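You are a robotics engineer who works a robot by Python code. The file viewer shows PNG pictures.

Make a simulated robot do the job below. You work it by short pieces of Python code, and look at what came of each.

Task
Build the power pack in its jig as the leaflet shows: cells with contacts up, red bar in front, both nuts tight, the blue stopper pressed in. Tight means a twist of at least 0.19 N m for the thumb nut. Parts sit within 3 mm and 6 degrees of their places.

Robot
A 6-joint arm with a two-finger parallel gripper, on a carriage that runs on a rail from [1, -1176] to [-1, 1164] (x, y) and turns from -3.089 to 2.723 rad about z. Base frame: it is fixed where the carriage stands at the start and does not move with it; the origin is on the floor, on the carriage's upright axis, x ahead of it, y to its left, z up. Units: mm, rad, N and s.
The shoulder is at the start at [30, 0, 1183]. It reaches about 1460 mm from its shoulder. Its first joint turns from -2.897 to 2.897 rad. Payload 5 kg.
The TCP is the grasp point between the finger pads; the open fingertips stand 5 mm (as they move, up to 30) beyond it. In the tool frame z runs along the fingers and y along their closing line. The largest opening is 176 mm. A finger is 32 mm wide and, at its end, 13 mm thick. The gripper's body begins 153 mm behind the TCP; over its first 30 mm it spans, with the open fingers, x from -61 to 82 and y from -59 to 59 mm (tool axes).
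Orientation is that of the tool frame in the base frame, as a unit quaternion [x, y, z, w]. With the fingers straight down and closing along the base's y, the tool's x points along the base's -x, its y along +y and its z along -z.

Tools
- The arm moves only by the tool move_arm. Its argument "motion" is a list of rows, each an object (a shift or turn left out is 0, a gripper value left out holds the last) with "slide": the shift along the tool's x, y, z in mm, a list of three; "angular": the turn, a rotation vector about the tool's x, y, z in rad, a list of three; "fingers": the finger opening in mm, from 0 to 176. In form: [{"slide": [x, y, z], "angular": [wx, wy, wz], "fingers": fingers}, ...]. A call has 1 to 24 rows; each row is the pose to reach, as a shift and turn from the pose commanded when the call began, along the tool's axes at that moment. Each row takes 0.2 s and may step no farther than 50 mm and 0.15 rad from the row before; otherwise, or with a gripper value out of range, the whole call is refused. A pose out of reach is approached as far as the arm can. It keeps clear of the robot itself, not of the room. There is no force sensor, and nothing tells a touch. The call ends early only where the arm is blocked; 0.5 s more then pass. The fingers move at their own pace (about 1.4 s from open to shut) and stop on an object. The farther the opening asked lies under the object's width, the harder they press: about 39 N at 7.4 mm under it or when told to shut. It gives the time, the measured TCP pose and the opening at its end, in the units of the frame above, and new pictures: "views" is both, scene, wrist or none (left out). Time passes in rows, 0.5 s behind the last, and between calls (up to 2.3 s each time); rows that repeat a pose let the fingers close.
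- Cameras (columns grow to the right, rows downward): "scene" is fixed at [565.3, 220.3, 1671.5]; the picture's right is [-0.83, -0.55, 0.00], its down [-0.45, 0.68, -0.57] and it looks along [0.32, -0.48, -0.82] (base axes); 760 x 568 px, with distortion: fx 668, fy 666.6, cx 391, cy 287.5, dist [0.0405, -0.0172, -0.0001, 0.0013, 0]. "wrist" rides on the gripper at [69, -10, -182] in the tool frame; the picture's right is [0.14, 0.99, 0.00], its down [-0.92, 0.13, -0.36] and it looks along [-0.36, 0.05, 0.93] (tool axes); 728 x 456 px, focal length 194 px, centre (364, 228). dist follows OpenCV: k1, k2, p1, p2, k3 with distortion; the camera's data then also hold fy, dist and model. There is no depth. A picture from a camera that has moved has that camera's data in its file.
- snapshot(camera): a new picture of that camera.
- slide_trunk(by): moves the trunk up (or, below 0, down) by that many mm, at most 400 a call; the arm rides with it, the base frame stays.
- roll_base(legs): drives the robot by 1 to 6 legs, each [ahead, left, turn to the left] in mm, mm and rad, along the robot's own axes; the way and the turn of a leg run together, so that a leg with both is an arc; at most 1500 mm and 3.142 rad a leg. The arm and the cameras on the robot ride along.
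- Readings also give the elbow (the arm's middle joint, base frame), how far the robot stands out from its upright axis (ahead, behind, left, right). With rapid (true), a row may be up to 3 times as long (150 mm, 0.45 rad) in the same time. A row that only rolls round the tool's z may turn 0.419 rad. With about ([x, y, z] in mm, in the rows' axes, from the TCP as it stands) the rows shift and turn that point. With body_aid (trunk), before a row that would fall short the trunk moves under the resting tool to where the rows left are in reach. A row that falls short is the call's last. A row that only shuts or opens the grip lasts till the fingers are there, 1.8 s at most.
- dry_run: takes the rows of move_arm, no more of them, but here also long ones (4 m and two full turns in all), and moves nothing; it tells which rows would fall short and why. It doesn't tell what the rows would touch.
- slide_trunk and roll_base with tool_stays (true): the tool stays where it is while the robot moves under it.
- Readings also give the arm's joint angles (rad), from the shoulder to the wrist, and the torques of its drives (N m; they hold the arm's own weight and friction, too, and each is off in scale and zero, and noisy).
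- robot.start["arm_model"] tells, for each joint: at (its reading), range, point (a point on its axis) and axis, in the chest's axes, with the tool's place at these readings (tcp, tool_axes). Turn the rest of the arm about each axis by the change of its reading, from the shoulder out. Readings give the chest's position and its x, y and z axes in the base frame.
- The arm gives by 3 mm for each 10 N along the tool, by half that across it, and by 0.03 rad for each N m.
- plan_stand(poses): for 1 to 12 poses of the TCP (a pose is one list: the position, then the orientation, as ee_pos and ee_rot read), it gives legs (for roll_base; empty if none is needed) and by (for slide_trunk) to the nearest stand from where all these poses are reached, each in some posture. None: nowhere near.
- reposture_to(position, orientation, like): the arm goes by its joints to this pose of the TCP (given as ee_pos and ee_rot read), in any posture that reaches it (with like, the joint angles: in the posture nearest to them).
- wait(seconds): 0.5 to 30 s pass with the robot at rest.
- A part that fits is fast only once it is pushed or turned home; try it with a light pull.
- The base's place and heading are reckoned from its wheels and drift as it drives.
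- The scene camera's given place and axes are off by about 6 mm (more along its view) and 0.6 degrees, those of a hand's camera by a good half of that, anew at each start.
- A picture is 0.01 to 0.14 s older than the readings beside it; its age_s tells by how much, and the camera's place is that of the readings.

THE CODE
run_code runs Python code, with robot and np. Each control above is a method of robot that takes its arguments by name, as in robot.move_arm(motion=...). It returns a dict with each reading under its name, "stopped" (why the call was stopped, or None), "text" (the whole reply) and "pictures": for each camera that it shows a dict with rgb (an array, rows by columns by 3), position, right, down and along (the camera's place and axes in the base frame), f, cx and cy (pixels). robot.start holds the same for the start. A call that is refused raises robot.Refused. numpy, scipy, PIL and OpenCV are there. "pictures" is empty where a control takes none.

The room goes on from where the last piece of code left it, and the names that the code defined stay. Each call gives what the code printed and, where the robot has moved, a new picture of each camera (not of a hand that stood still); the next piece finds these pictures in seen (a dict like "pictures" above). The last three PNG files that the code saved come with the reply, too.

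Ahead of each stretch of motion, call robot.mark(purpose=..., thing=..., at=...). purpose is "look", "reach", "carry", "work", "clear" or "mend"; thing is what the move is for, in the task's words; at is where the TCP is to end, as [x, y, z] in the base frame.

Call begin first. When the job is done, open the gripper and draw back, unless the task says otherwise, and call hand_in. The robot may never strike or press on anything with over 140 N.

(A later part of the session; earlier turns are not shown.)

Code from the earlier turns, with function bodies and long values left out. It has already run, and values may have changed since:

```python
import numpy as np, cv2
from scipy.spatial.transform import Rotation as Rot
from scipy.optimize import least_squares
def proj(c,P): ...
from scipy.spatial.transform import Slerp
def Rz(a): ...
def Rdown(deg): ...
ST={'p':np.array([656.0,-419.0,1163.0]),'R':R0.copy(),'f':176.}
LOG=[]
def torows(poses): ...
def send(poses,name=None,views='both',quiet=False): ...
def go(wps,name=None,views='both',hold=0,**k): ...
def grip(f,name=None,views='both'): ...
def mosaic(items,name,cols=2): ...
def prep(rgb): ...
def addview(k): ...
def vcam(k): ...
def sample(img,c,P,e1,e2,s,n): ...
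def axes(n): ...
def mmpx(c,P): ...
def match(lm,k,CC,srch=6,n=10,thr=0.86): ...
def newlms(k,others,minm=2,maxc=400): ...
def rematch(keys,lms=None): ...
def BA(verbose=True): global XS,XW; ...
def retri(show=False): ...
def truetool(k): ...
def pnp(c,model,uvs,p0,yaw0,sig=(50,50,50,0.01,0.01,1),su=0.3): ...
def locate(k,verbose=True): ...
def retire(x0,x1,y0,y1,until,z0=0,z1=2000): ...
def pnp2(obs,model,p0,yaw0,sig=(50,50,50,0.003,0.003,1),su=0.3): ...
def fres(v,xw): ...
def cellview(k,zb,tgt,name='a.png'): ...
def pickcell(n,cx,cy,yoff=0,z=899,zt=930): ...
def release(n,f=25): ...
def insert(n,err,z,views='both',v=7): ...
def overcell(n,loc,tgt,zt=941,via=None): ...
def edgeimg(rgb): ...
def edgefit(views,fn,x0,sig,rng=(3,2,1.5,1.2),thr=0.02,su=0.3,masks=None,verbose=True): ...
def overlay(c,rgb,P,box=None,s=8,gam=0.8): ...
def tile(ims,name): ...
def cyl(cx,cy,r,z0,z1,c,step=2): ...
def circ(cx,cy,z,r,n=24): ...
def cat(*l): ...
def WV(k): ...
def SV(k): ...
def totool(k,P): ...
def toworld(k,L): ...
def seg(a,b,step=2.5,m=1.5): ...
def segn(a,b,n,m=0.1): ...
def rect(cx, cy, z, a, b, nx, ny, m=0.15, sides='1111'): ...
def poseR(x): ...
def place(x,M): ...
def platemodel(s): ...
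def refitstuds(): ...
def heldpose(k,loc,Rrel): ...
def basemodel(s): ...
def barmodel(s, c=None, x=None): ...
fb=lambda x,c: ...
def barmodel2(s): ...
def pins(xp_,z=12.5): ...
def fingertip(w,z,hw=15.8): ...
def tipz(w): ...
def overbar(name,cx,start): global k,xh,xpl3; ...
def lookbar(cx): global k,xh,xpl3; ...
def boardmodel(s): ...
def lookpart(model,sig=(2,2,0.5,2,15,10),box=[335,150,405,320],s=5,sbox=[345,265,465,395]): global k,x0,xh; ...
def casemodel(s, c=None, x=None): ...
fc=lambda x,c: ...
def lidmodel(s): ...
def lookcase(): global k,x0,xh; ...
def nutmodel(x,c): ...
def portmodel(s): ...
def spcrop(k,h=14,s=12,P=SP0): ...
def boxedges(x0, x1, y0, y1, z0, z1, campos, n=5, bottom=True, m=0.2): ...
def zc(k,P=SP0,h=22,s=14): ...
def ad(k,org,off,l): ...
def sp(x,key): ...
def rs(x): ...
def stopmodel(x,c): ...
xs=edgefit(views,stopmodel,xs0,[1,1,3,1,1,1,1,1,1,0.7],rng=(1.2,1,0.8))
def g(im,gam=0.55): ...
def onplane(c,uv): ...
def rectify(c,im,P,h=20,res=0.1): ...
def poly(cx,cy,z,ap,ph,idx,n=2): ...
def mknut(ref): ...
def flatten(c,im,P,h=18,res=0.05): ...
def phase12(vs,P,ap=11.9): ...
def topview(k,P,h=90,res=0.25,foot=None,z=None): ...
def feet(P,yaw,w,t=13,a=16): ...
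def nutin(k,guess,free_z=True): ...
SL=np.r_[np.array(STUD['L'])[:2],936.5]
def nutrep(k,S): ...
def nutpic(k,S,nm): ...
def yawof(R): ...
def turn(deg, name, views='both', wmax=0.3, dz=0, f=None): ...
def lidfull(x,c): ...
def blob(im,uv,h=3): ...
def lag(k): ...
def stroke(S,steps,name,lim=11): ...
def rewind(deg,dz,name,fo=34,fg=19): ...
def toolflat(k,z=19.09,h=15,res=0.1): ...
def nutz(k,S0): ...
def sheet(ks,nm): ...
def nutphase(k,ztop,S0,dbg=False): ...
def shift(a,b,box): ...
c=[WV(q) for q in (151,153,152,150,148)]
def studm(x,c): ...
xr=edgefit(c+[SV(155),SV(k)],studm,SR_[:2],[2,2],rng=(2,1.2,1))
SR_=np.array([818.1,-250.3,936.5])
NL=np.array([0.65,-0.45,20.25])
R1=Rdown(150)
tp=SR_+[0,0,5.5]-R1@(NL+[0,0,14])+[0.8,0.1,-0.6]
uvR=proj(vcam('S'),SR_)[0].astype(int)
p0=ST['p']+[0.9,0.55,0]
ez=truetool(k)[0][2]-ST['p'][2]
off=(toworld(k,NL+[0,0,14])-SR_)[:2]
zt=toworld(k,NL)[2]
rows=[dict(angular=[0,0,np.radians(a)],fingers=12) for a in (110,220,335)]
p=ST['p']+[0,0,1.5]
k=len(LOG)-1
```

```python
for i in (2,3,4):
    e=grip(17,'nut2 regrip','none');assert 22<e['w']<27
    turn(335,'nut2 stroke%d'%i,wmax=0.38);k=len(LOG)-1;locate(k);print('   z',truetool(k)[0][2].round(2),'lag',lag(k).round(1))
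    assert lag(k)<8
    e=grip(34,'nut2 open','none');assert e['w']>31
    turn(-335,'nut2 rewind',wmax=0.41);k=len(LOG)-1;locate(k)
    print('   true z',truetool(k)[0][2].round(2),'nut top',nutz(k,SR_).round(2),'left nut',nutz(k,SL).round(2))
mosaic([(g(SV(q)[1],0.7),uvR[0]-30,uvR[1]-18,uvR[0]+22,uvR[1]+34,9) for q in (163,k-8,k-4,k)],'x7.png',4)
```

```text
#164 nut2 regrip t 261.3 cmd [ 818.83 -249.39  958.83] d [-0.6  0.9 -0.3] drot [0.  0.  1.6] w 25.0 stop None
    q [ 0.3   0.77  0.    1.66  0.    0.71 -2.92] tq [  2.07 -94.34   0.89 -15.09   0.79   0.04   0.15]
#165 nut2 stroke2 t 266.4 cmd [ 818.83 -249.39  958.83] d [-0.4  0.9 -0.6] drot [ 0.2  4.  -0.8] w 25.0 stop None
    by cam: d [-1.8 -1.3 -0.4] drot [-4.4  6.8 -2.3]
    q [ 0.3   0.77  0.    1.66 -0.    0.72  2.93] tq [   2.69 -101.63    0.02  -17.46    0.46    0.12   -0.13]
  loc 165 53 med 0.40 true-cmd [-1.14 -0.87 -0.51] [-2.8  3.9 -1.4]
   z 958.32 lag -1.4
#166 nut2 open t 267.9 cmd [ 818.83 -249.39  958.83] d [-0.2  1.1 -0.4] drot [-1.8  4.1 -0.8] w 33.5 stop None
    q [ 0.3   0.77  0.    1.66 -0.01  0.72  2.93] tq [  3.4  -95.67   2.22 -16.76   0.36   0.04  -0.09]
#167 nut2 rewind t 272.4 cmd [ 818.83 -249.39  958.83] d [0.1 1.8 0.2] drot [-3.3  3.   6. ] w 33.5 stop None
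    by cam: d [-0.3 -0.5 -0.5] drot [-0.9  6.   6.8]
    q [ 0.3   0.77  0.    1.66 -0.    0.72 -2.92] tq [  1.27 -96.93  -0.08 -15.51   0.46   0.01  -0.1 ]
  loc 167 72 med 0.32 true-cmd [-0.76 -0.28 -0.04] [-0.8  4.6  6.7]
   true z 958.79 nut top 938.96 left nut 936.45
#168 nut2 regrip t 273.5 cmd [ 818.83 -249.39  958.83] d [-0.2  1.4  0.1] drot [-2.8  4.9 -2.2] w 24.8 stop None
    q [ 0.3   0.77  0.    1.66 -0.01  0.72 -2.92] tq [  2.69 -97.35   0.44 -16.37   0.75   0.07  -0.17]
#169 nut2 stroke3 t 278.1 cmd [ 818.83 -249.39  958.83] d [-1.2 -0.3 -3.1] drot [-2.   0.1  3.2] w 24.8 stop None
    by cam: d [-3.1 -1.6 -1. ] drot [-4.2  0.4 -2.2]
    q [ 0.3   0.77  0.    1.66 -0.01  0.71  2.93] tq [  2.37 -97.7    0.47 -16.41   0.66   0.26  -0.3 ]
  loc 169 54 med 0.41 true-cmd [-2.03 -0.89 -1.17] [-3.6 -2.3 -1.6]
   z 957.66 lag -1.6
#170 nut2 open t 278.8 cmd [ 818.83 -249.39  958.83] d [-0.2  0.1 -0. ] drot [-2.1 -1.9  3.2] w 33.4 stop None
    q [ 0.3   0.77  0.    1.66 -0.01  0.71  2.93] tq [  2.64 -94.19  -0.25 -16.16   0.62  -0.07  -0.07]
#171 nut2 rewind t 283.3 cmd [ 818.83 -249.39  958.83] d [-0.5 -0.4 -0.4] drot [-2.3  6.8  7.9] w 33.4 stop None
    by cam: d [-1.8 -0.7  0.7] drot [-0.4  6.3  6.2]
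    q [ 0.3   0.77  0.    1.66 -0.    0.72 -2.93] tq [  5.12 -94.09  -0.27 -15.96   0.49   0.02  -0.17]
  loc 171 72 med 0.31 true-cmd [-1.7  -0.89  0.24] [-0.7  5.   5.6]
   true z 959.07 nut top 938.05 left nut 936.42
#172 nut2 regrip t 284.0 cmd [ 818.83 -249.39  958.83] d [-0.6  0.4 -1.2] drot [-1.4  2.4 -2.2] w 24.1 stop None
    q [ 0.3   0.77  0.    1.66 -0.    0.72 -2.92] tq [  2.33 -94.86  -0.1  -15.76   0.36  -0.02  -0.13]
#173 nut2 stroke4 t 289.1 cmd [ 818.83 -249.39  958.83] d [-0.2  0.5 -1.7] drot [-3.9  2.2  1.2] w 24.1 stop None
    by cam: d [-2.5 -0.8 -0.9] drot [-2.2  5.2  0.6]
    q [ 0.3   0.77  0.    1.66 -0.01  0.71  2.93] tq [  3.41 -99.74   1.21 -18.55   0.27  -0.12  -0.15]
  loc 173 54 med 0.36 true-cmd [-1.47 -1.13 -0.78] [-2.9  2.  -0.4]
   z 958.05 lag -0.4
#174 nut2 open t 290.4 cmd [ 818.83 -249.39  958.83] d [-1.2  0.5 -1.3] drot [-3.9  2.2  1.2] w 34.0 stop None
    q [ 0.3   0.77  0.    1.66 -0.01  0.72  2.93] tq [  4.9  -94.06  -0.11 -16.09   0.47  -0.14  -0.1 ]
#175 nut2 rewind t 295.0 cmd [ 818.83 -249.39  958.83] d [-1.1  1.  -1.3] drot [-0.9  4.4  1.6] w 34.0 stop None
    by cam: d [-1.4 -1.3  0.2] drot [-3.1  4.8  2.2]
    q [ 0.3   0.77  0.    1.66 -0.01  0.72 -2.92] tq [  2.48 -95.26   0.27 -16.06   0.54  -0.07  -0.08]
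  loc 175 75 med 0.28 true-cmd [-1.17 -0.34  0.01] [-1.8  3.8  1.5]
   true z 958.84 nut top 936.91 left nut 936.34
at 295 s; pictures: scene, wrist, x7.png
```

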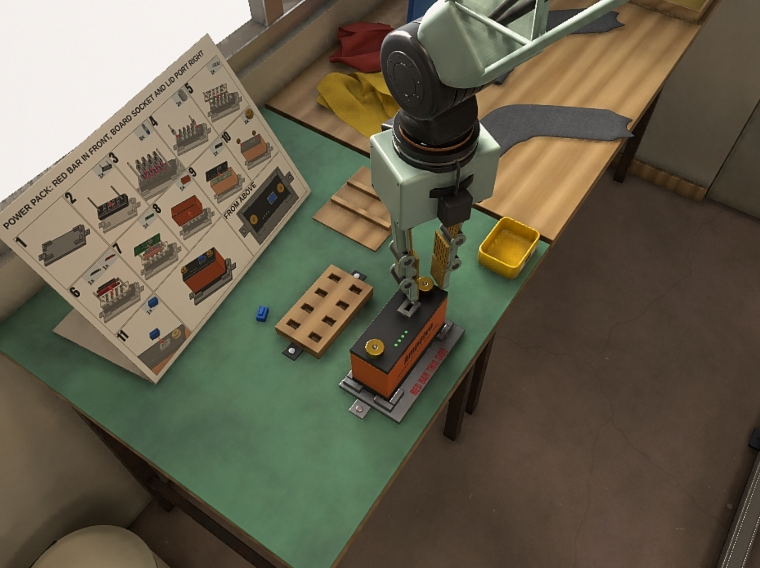

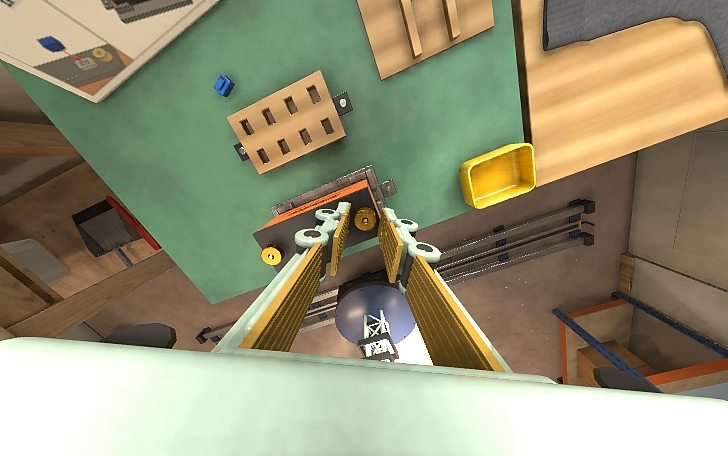

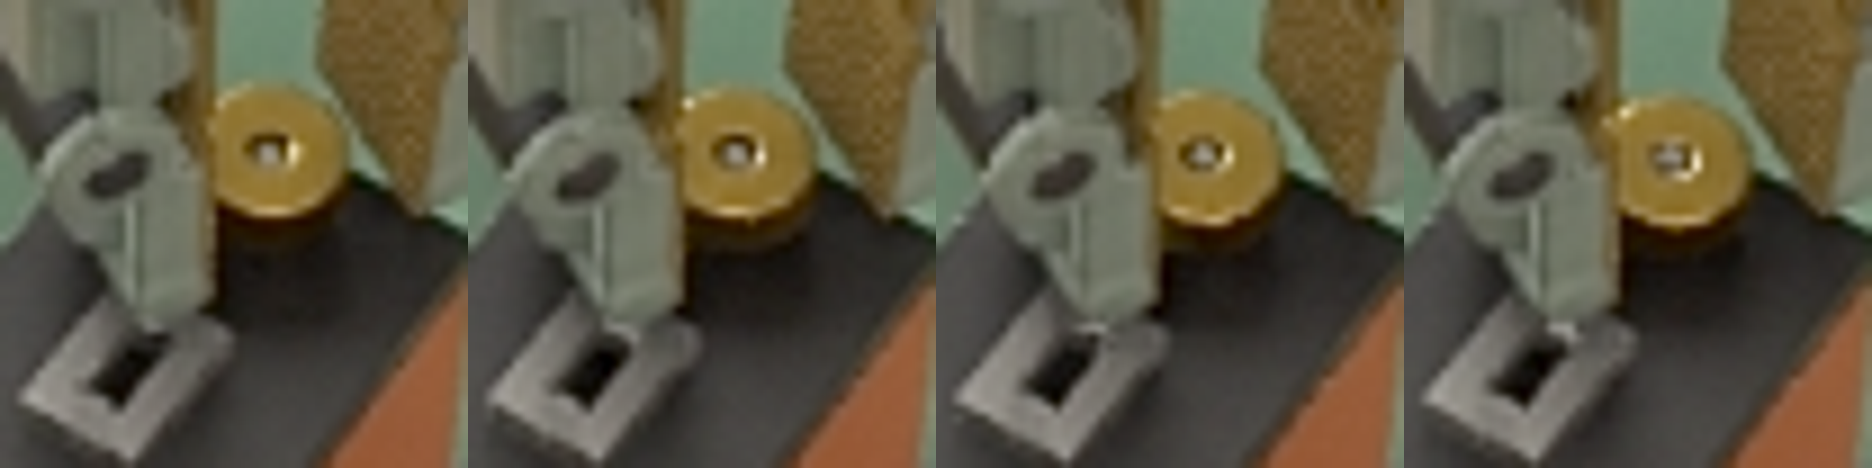

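```python
e=grip(10,'nut2 regrip','none');assert 22<e['w']<27
t=stroke(SR_,[205,130],'nut2 stroke5',lim=8);print(t)
k=len(LOG)-1
mosaic([(g(SV(q)[1],0.7),uvR[0]-30,uvR[1]-18,uvR[0]+22,uvR[1]+34,10) for q in (175,177,k)],'x8.png',3)
```

```text
#176 nut2 regrip t 295.7 cmd [ 818.83 -249.39  958.83] d [-1.3  0.5 -0.9] drot [0.  0.  1.6] w 24.9 stop None
    q [ 0.3   0.77  0.    1.66  0.    0.71 -2.92] tq [  2.2  -94.48   1.32 -17.49   1.06  -0.21  -0.02]
#177 nut2 stroke5 t 298.9 cmd [ 818.83 -249.39  958.83] d [-1.3  0.5  0.6] drot [-1.8  0.9  4. ] w 24.9 stop None
    by cam: d [-1.  -2.  -0.1] drot [ 0.2 -0.6  5.2]
    q [0.31 0.77 0.   1.66 0.   0.72 0.65] tq [  2.34 -94.21   0.72 -16.78   0.98  -0.7    0.18]
  loc 177 192 med 0.06 true-cmd [-0.16 -1.25  0.15] [-0.6 -2.4  4.5]
   yaw -55 lag 4.5 mrad, tq7 0.18, w 24.9, z 958.98
#178 nut2 stroke5 t 301.3 cmd [ 818.83 -249.39  958.83] d [-0.8 -0.9 -0.1] drot [ 0.   0.  -4.8] w 24.4 stop None
    by cam: d [ 0.1 -0.7  0.1] drot [-5.   0.5 -2.8]
    q [ 0.3   0.77  0.    1.66 -0.    0.71  2.93] tq [  2.23 -93.48   1.66 -15.83   0.95   0.12  -0.3 ]
  loc 178 53 med 0.41 true-cmd [-0.91 -1.13  0.11] [-4.5  0.7 -3.5]
   yaw 175 lag -3.5 mrad, tq7 -0.30, w 24.4, z 958.94
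False
at 301 s; pictures: scene, wrist, x8.png
```

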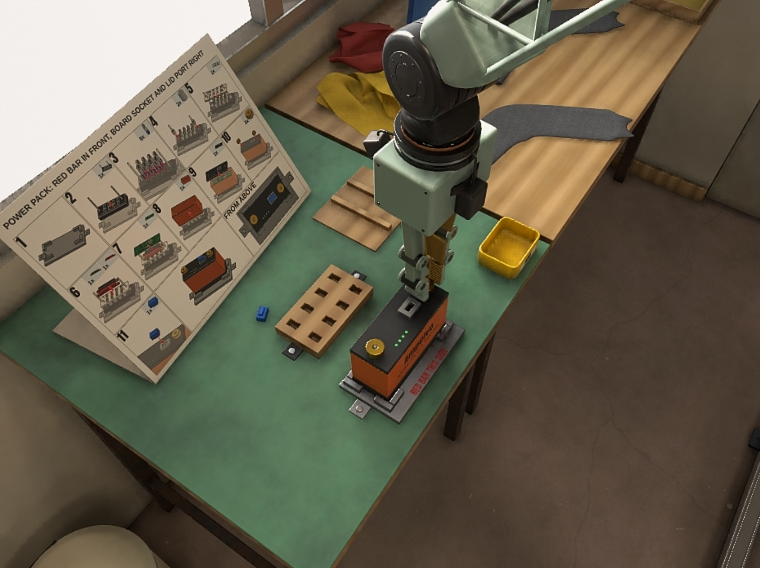

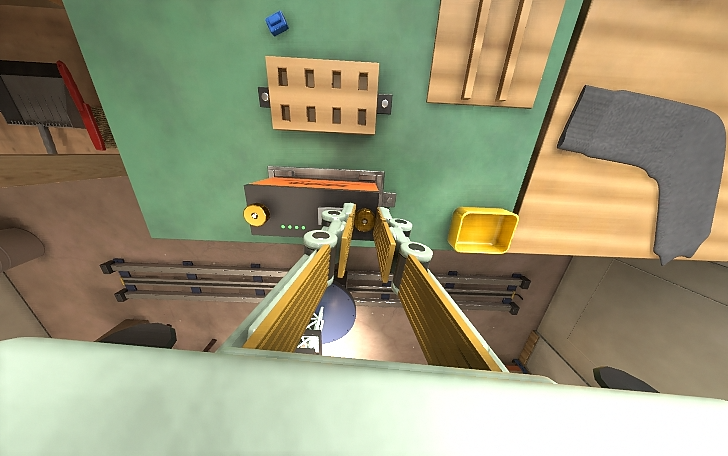

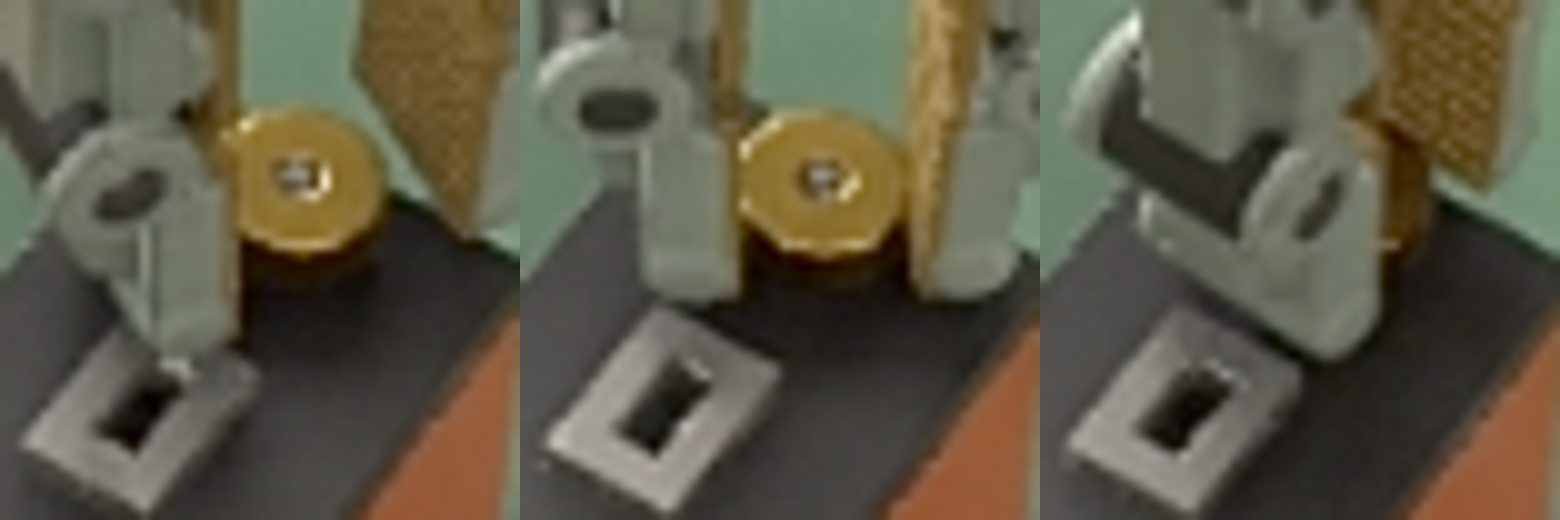

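```python
def portw(x,c): return place(np.array([x[0],x[1],x[2],x[3],0,0]),portmodel([0,0,x[4],x[5],x[6],x[7]]))
xp0=[818.3,-211,928,-0.2,10,14,3.55,7.4]
xp=edgefit([SV(177),SV(178),SV(157),SV(155)],portw,xp0,[2,2,.05,1,.3,.3,.3,.3],rng=(2,1.2,1))
xq=edgefit([WV(151),WV(152),WV(153),WV(150),WV(148),WV(146),SV(155)],portw,xp0,[2,2,2,1,.3,.3,.3,.3],rng=(2,1.2,1))
xq=edgefit([WV(110),WV(112),WV(113),SV(110),WV(108)],portw,xp0,[2,2,2,1,.3,.3,.3,.3],rng=(2,1.2,1))
print('axis',[toworld(k,[0.55,-0.45,22]).round(1) for k in (175,177,178)])
from shapely.geometry import Polygon
```

```text
fit [ 818.644 -212.094  928.      -0.257   10.16    14.107    3.45     7.118] sd [0.075 0.108 0.05  0.519 0.089 0.115 0.111 0.162] n [44, 44, 44, 44] med 0.19
  fit [ 818.441 -211.911  928.551   -0.267   10.113   13.98     3.516    7.322] sd [0.049 0.065 0.16  0.342 0.06  0.062 0.079 0.092] n [43, 44, 44, 44, 44, 44, 44] med 0.21
  fit [ 818.854 -210.611  928.782   -0.055    9.959   13.987    3.371    7.473] sd [0.045 0.075 0.069 0.311 0.049 0.07  0.064 0.124] n [40, 41, 42, 44, 44] med 0.37
axis [array([ 818.3, -249.7,  936.8]), array([ 818. , -250.5,  937. ]), array([ 818.5, -250.2,  936.9])]
Traceback (most recent call last):
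  File "code124", line 7, in <module>
    from shapely.geometry import Polygon
ModuleNotFoundError: No module named 'shapely'
at 301 s; pictures: none, as the robot has not moved
```

```python
e=grip(34,'nut2 open','none');assert e['w']>31
a=np.radians(np.array([7,21,43,66,88,104,112,115]))
ps=[(ST['p'],Rz(x)@ST['R'],34) for x in a];Rw=ps[-1][1]
ps+=[(ST['p']+[0,0,-1.5],Rw,34),(ST['p']+[0,0,-3.6],Rw,34),(ST['p']+[0,0,-4.6],Rw,34)]
send(ps,'nut2 rewind');kr=len(LOG)-1;locate(kr);print('yaw',yawof(ST['R']),'nut top',nutz(kr,SR_))
e=grip(10,'nut2 regrip','none');assert 22<e['w']<27
stroke(SR_,[14,13,13],'nut2 tighten',lim=100)
ks=[177,kr,kr+2,kr+3,kr+4]
for k in ks:
    ph,am,sd=nutphase(k,935.8,SR_);yw=yawof(truetool(k)[1])
    print(k,'yaw %6.1f  world phase %4.1f  in tool %4.1f  amp %.2f sd %.2f  w %.1f'%(yw,ph,(ph-yw+15)%30-15,am,sd,LOG[k]['w']))
mosaic([(g(SV(q)[1],0.7),uvR[0]-15,uvR[1]-15,uvR[0]+15,uvR[1]+15,12) for q in ks],'x9.png',5)
tile([flatten(*WV(k),np.r_[SR_[:2],935.8],17,0.095) for k in ks],'x10.png')
```

```text
#179 nut2 open t 301.8 cmd [ 818.83 -249.39  958.83] d [-0.7 -0.4 -0.1] drot [-2.1 -1.9 -4.8] w 34.0 stop None
    q [ 0.3   0.77  0.    1.66 -0.    0.71  2.93] tq [  4.53 -94.78   0.49 -14.72   0.5   -0.04  -0.01]
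#180 nut2 rewind t 304.4 cmd [ 818.83 -249.39  954.23] d [-0.1  0.6 -0.6] drot [-3.3  2.3 -3.7] w 34.0 stop None
    by cam: d [ 1.9 -1.9  0.7] drot [-3.7  0.  -0.2]
    q [ 0.3   0.78  0.    1.66 -0.01  0.71  0.92] tq [  3.81 -93.75   0.91 -15.18   0.51  -0.34   0.07]
  loc 180 211 med 0.07 true-cmd [ 0.82 -0.98  0.35] [-3.9  0.5 -1.7]
yaw -69.99999999999939 nut top 936.3236362125302
#181 nut2 regrip t 305.2 cmd [ 818.83 -249.39  954.23] d [-0.4  0.5 -0.5] drot [-4.4  0.7 -3.7] w 24.7 stop None
    q [ 0.3   0.78  0.    1.66 -0.    0.71  0.92] tq [  4.07 -93.83   0.64 -16.45   0.48   0.05   0.12]
#182 nut2 tighten t 306.3 cmd [ 818.83 -249.39  954.23] d [-0.8 -0.  -0.6] drot [-4.3  1.2 10. ] w 24.0 stop None
    by cam: d [ 0.  -1.9  0.2] drot [-3.6  0.  10.2]
    q [ 0.3   0.78  0.    1.66 -0.    0.71  1.15] tq [  3.63 -95.23  -0.28 -15.53   0.73  -0.01   0.3 ]
  loc 182 203 med 0.07 true-cmd [-0.68 -1.7   0.24] [-3.4 -0.5 10.7]
   yaw -84 lag 10.7 mrad, tq7 0.30, w 24.0, z 954.47
#183 nut2 tighten t 307.0 cmd [ 818.83 -249.39  954.23] d [-0.8 -0.  -0.6] drot [-1.2  4.3  9. ] w 24.8 stop None
    by cam: d [-0.1 -0.3  0.1] drot [-2.3  2.2  6.8]
    q [ 0.3   0.78  0.    1.66 -0.    0.71  1.38] tq [  3.75 -94.3   -0.14 -17.26   0.78  -0.07   0.14]
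  loc 183 193 med 0.08 true-cmd [-0.89 -1.64  0.17] [-3.6  0.2  8.6]
   yaw -97 lag 8.6 mrad, tq7 0.14, w 24.8, z 954.40
#184 nut2 tighten t 307.7 cmd [ 818.83 -249.39  954.23] d [-1.5  0.1 -1. ] drot [0.5 2.8 0.9] w 24.3 stop None
    by cam: d [ 0.7 -1.7  1.2] drot [-3.3  3.1 -0.9]
    q [ 0.3   0.78  0.    1.66 -0.    0.71  1.62] tq [  3.02 -94.93   0.34 -15.83   0.51  -0.07  -0.15]
  loc 184 160 med 0.08 true-cmd [-0.76 -1.12 -0.01] [-2.6  2.6  0.9]
   yaw -110 lag 0.9 mrad, tq7 -0.15, w 24.3, z 954.22
177 yaw  -54.7  world phase 16.1  in tool 10.8  amp 0.13 sd 0.15  w 24.9
180 yaw  -70.1  world phase 13.8  in tool -6.1  amp 0.16 sd 0.35  w 34.0
182 yaw  -83.4  world phase 29.1  in tool -7.5  amp 0.22 sd 0.47  w 24.0
183 yaw  -96.5  world phase 26.5  in tool  3.0  amp 0.22 sd 0.37  w 24.8
184 yaw -109.9  world phase 19.9  in tool  9.8  amp 0.27 sd 0.48  w 24.3
at 308 s; pictures: scene, wrist, x9.png, x10.png
```

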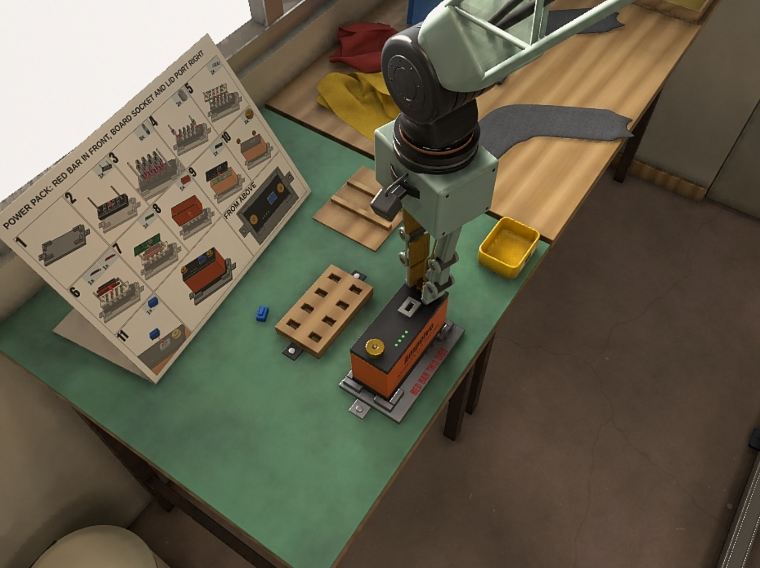

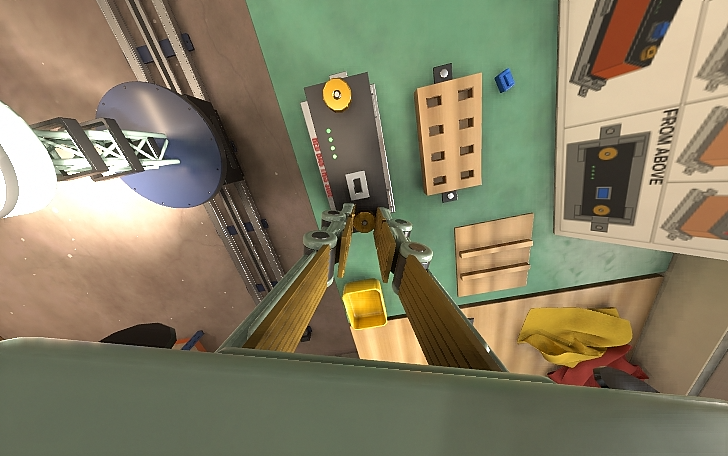

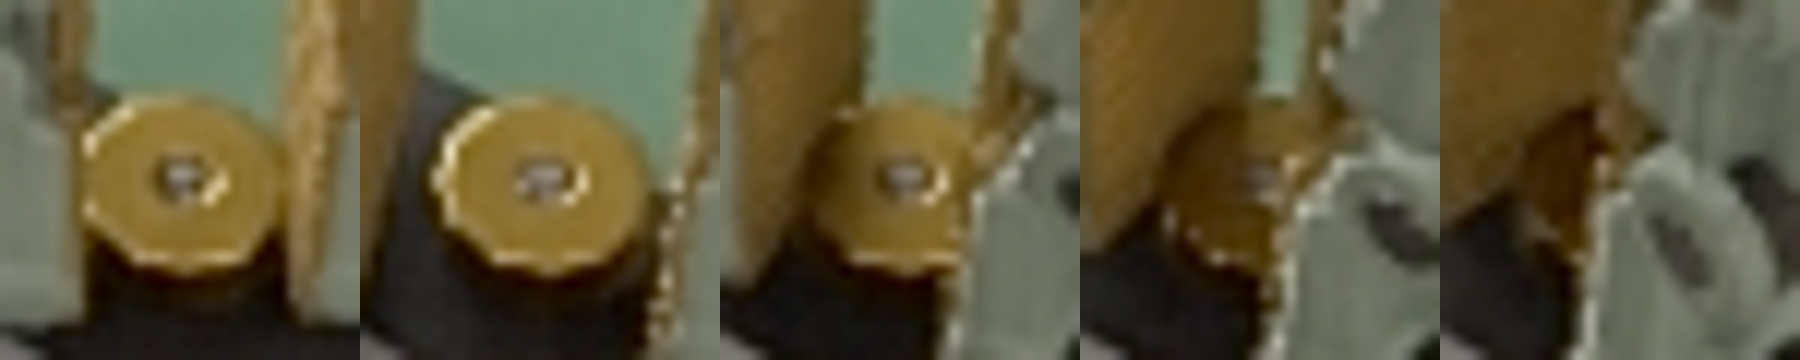

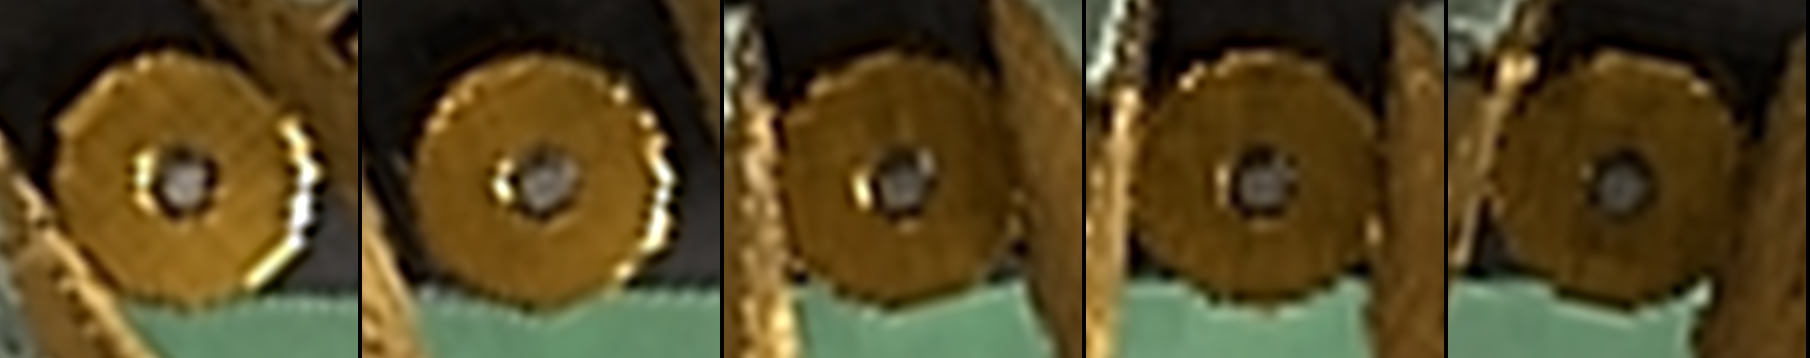

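```python
def toolplane(k,y=0,xr=(-160,160),zr=(-400,50),res=0.5,gam=0.7):
    p,R=truetool(k);X,Z=np.meshgrid(np.arange(*xr,res),np.arange(*zr,res))
    Q=p+np.stack([X,0*X+y,Z],-1)@R.T;c,im=SV(k)
    uv=proj(c,Q.reshape(-1,3)).reshape(*X.shape,2)-0.5
    o=g(cv2.remap(im,uv[...,0].astype(np.float32),uv[...,1].astype(np.float32),cv2.INTER_CUBIC),gam).copy()
    for x in range(-150,151,50):
        u=int((x-xr[0])/res);cv2.line(o,(u,0),(u,o.shape[0]),(255,0,255),1);cv2.putText(o,str(x),(u+2,14),0,0.45,(255,255,0),1)
    for z in range(-350,51,50):
        v=int((z-zr[0])/res);cv2.line(o,(0,v),(o.shape[1],v),(255,0,255),1);cv2.putText(o,str(z),(2,v-2),0,0.45,(255,255,0),1)
    return o
tile([toolplane(k) for k in (110,144,118)],'y1.png')
mosaic([(g(SV(k)[1],0.7),280,120,480,380,3) for k in (144,118,150,145,119,117)],'y2.png',3)
```

```text
at 308 s; pictures: y1.png, y2.png
```

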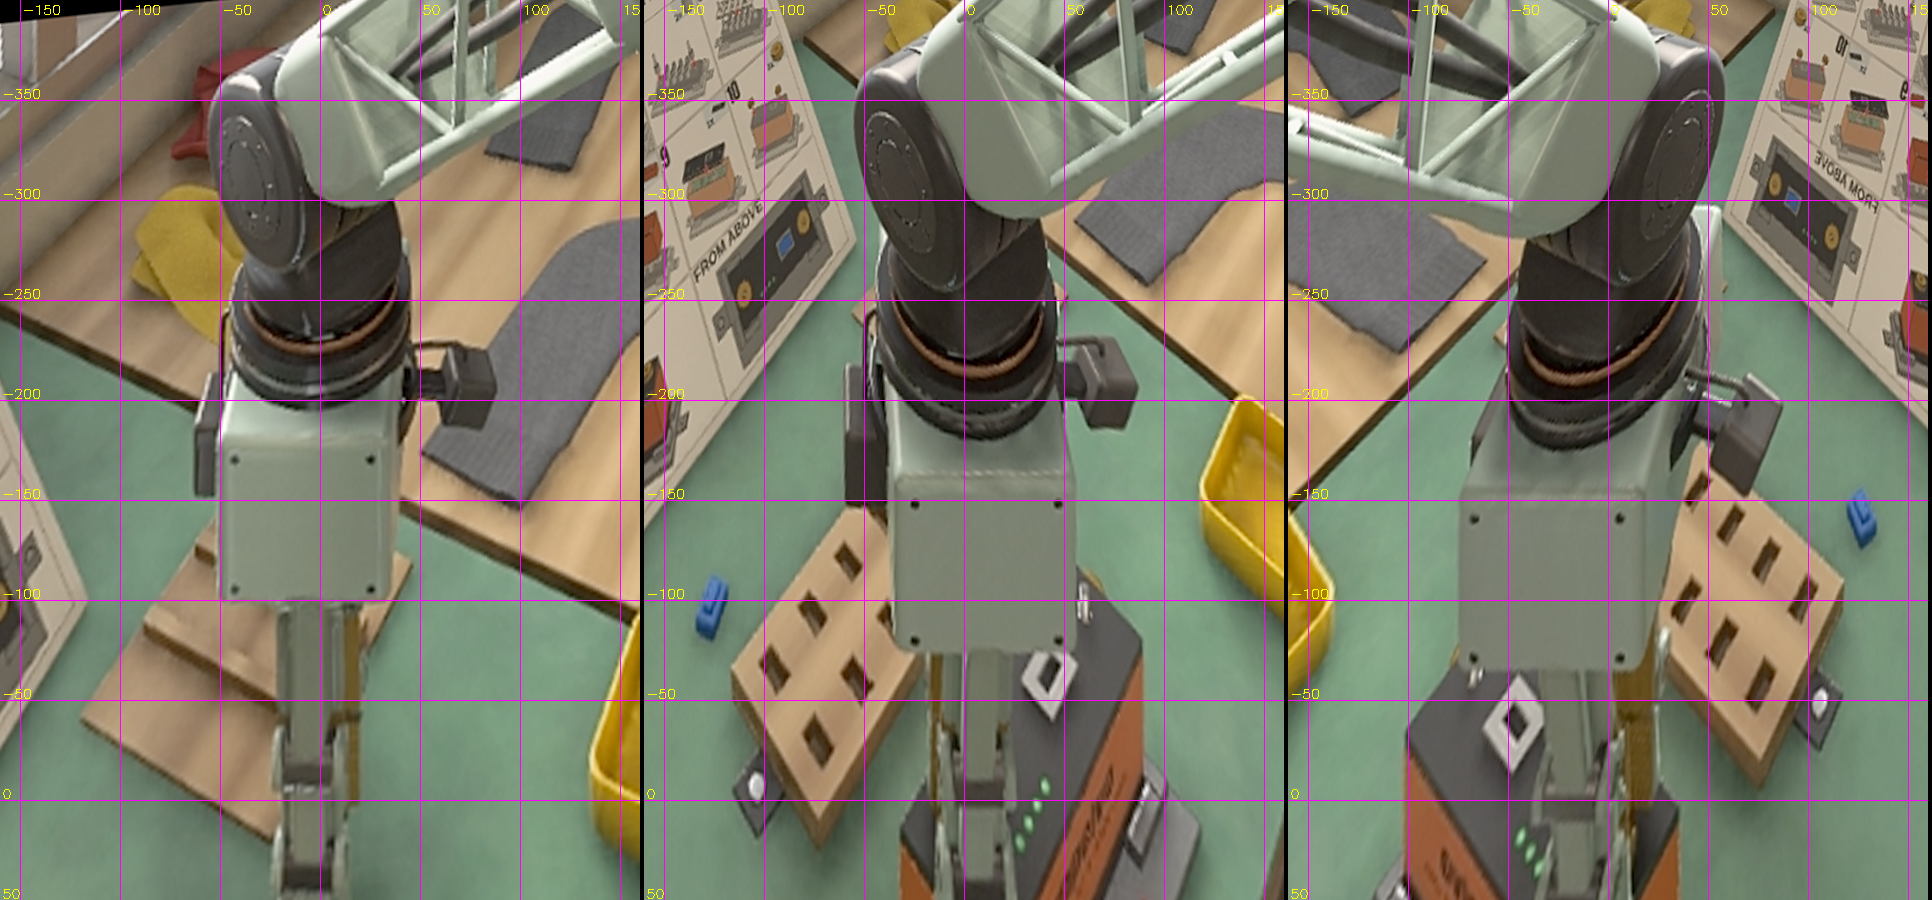

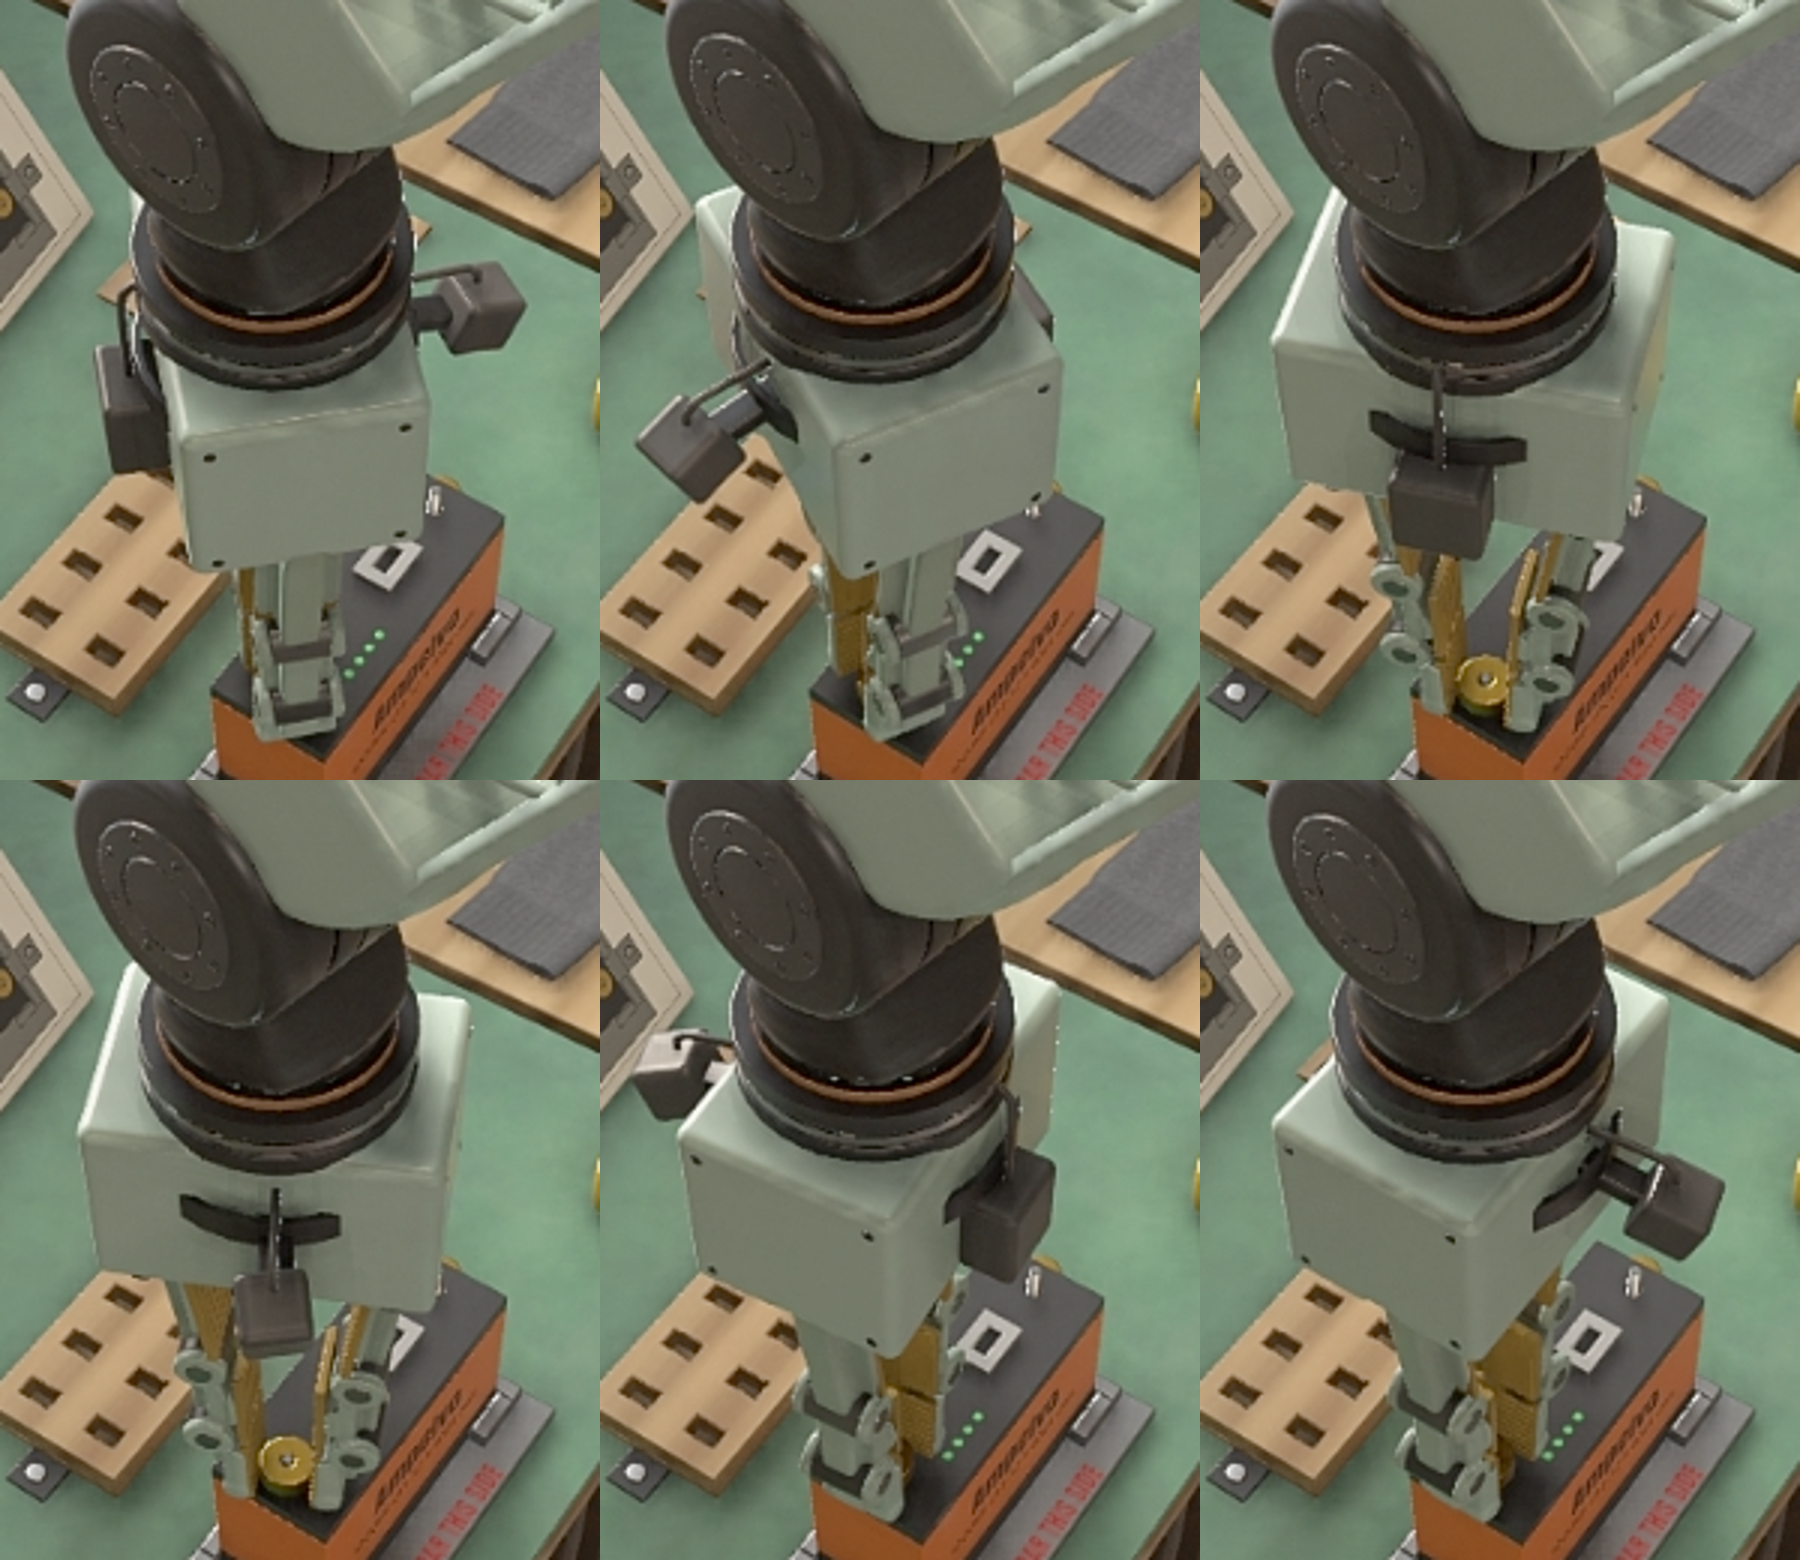

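```python
def toolplaneX(k,x,yr=(-60,60),zr=(-60,40),res=0.16,gam=0.7):
    p,R=truetool(k);Y,Z=np.meshgrid(np.arange(*yr,res),np.arange(*zr,res))
    Q=p+np.stack([0*Y+x,Y,Z],-1)@R.T;c,im=SV(k)
    uv=proj(c,Q.reshape(-1,3)).reshape(*Y.shape,2)-0.5
    o=g(cv2.remap(im,uv[...,0].astype(np.float32),uv[...,1].astype(np.float32),cv2.INTER_CUBIC),gam).copy()
    for y in range(-50,51,10):
        u=int((y-yr[0])/res);cv2.line(o,(u,0),(u,o.shape[0]),(255,0,255),1);cv2.putText(o,str(y),(u+2,14),0,0.45,(255,255,0),1)
    for z in range(-50,41,10):
        v=int((z-zr[0])/res);cv2.line(o,(0,v),(o.shape[1],v),(255,0,255),1);cv2.putText(o,str(z),(2,v-2),0,0.45,(255,255,0),1)
    return o
tile([toolplaneX(177,16.55),toolplaneX(145,16.55)],'y3.png')
def rackm(x,c): return place(np.array([x[0],x[1],x[2],x[3],0,0]),rect(0,0,0,x[4],x[5],8,12,0.06))
xk=edgefit([WV(k) for k in (184,183,178,155,151,118,47)],rackm,[953,-192,841.5,0,40,70],[3,3,1,2,2,2],rng=(2,1.2,1))
RC=Rz(np.radians(xk[3]))@np.array([xk[4],xk[5],0])+xk[:3];dv=Rz(np.radians(xs[2]))
print('rack corner',RC,'in stopper axes',dv.T@(RC-np.r_[xs[:2],822.5]))
vk=[67,65,63,7,72,71,102,53,82,155,157,151,178,184,118,113]
xs=edgefit([WV(k) for k in vk]+[SV(184)],stopmodel,xs,[1,1,3,1,1,1,1,1,1,0.7],rng=(1.2,1,0.8))
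tile([overlay(*WV(k),stopmodel(xs,vcam(k))[0],s=10) for k in (155,157,151,178,184,118)],'y4.png')
```

```text
fit [ 953.356 -190.921  841.852   -0.02    40.045   69.987] sd [0.07  0.07  0.168 0.072 0.059 0.077] n [40, 40, 40, 40, 40, 40, 37] med 0.2
rack corner [ 993.43 -120.95  841.85] in stopper axes [-28.05  27.29  19.35]
  fit [1030.393 -133.825   25.177    6.682   10.759    9.82     2.95     6.928    4.811  822.827] sd [0.05  0.042 0.376 0.058 0.051 0.12  0.048 0.048 0.084 0.11 ] n [57, 61, 65, 63, 61, 63, 62, 59, 61, 58, 61, 64, 62, 65, 61, 61, 56] med 0.38
at 308 s; pictures: y3.png
```

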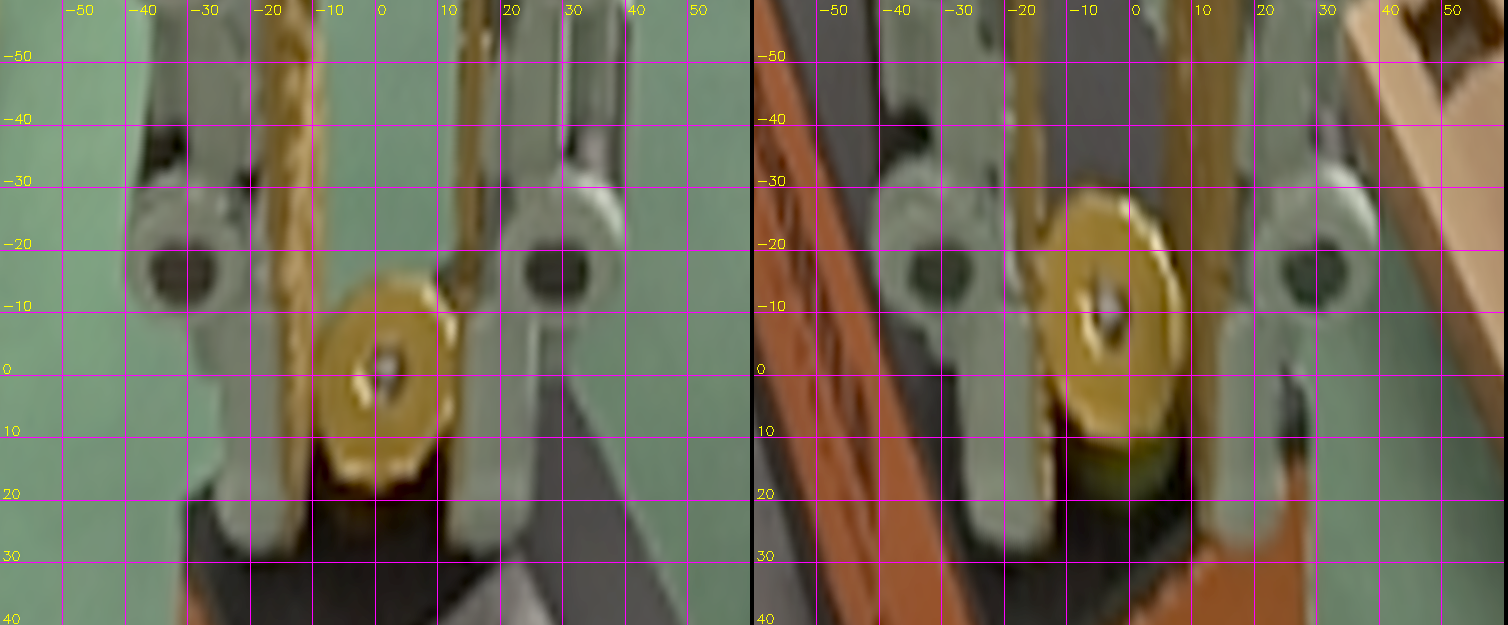

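```python
AM=robot.start['arm_model'];CH=np.array(LOG[-1]['chest'],float);print(CH)
def FK(q):
    R=np.array(AM['tool_axes']).T.astype(float);p=np.array(AM['tcp'],float);pts=np.array(AM['point'],float)
    for j in range(6,-1,-1):
        ax=np.array(AM['axis'][j],float)
        if not ax.any(): continue
        Q=Rot.from_rotvec(ax/np.linalg.norm(ax)*(q[j]-AM['at'][j])).as_matrix();o=np.array(AM['point'][j])
        p=o+Q@(p-o);R=Q@R;pts[j:]=o+(pts[j:]-o)@Q.T
    return p+CH,R,pts+CH
def IK(p,R,q0):
    ix=[0,1,3,4,5,6]
    def rs(x):
        q=q0.copy();q[ix]=x;a,b,_=FK(q);return np.r_[a-p,300*Rot.from_matrix(b@R.T).as_rotvec()]
    q=q0.copy();q[ix]=least_squares(rs,q0[ix]).x;return q
print(FK(LOG[-1]['q'])[0])
def Rt(yaw,lean): return Rdown(yaw)@Rot.from_rotvec([0,-np.radians(lean),0]).as_matrix()
TZ=822.6;SC=np.r_[xs[:2],TZ];SY=xs[2];dS=Rz(np.radians(SY))@np.array([0,1,0.])
CP=np.array([16.55,-0.45,tipz(14)]);CM=np.array([-15.45,-0.45,tipz(14)])
Rp1=Rt(SY-90,65);Pp1=SC+4.5*dS+[0,0,1.6]-Rp1@CP
Rs1=Rt(-90,-25);Ps1=np.array([1032,-125,TZ+2])-Rs1@CM
Rp2=Rt(-90,20);Pp2=np.array([1032,-115,TZ+2])-Rp2@CP
Ri=Rt(-90.26,-70);Pi=np.array([818.5,-213.4,930])-Ri@CM
key=[(ST['p']+[0,0,35],ST['R']),(Pp1,Rp1),(Ps1,Rs1),(Pp2,Rp2),(Pi,Ri)]
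q=LOG[-1]['q'].astype(float).copy()
for (a,A),(b,B) in zip(key[:-1],key[1:]):
    sl=Slerp([0,1],Rot.from_matrix([A,B]))
    for t in np.linspace(0,1,9)[1:]:
        q=IK(a+t*(b-a),sl(t).as_matrix(),q)
        if t in (0.25,.5,.75,1): print((a+t*(b-a)).round(0),q.round(2),'elbow',FK(q)[2][3].round(0),'wrist',FK(q)[2][5].round(0))
    print()
print(robot.dry_run(motion=torows([(p,R,22) for p,R in key]))['text'])
```

```text
[  -0.4    0.5 1183.9]
[ 817.99 -248.47  954.7 ]
[ 870. -216.  954.] [ 0.15  0.8   0.    1.64 -0.46  0.67  1.95] elbow [ 522.  -72. 1604.] wrist [ 857. -121. 1274.]
[ 920. -182.  920.] [ 0.01  0.9   0.    1.61 -0.94  0.72  2.31] elbow [ 566.   -3. 1553.] wrist [ 880.   -5. 1199.]
[ 971. -148.  885.] [-0.1   1.03  0.    1.56 -1.31  0.87  2.52] elbow [ 607.   61. 1479.] wrist [ 890.   91. 1102.]
[1022. -114.  850.] [-0.18  1.19  0.    1.47 -1.58  1.07  2.6 ] elbow [ 638.  112. 1386.] wrist [893. 159. 991.]

[1024. -116.  851.] [-0.1   1.08  0.    1.43 -1.18  0.77  2.31] elbow [ 621.   60. 1449.] wrist [ 934.   91. 1096.]
[1027. -118.  853.] [ 0.01  1.05  0.    1.32 -0.53  0.67  1.75] elbow [ 614.   -8. 1470.] wrist [ 974.  -13. 1164.]
[1030. -120.  854.] [0.14 1.09 0.   1.17 0.08 0.84 1.27] elbow [ 619.  -83. 1447.] wrist [1009. -138. 1186.]
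[1032. -122.  855.] [0.26 1.19 0.   0.97 0.47 1.14 1.08] elbow [ 630. -157. 1381.] wrist [1032. -263. 1157.]

[1032. -122.  855.] [0.2  1.15 0.   1.03 0.28 1.03 1.22] elbow [ 628. -120. 1410.] wrist [1032. -201. 1178.]
[1032. -122.  855.] [0.14 1.12 0.   1.08 0.05 0.95 1.4 ] elbow [ 628.  -81. 1426.] wrist [1032. -136. 1188.]
[1032. -122.  855.] [ 0.07  1.11  0.    1.1  -0.19  0.92  1.62] elbow [ 631.  -42. 1431.] wrist [1032.  -71. 1184.]
[1032. -122.  855.] [ 0.01  1.12  0.    1.11 -0.43  0.95  1.83] elbow [ 635.   -4. 1424.] wrist [1032.   -8. 1168.]

[ 979. -149.  880.] [0.17 1.02 0.   1.26 0.06 0.87 1.36] elbow [ 599.  -98. 1485.] wrist [ 979. -164. 1212.]
[ 926. -177.  904.] [0.34 1.01 0.   1.31 0.48 1.03 0.94] elbow [ 570. -192. 1492.] wrist [ 925. -318. 1206.]
[ 872. -205.  929.] [0.49 1.07 0.   1.29 0.73 1.33 0.69] elbow [ 551. -279. 1456.] wrist [ 871. -450. 1154.]
[ 819. -233.  953.] [0.61 1.17 0.   1.25 0.89 1.66 0.57] elbow [ 536. -351. 1393.] wrist [ 817. -546. 1067.]

every row is in reach
at 308 s; pictures: scene, wrist
```

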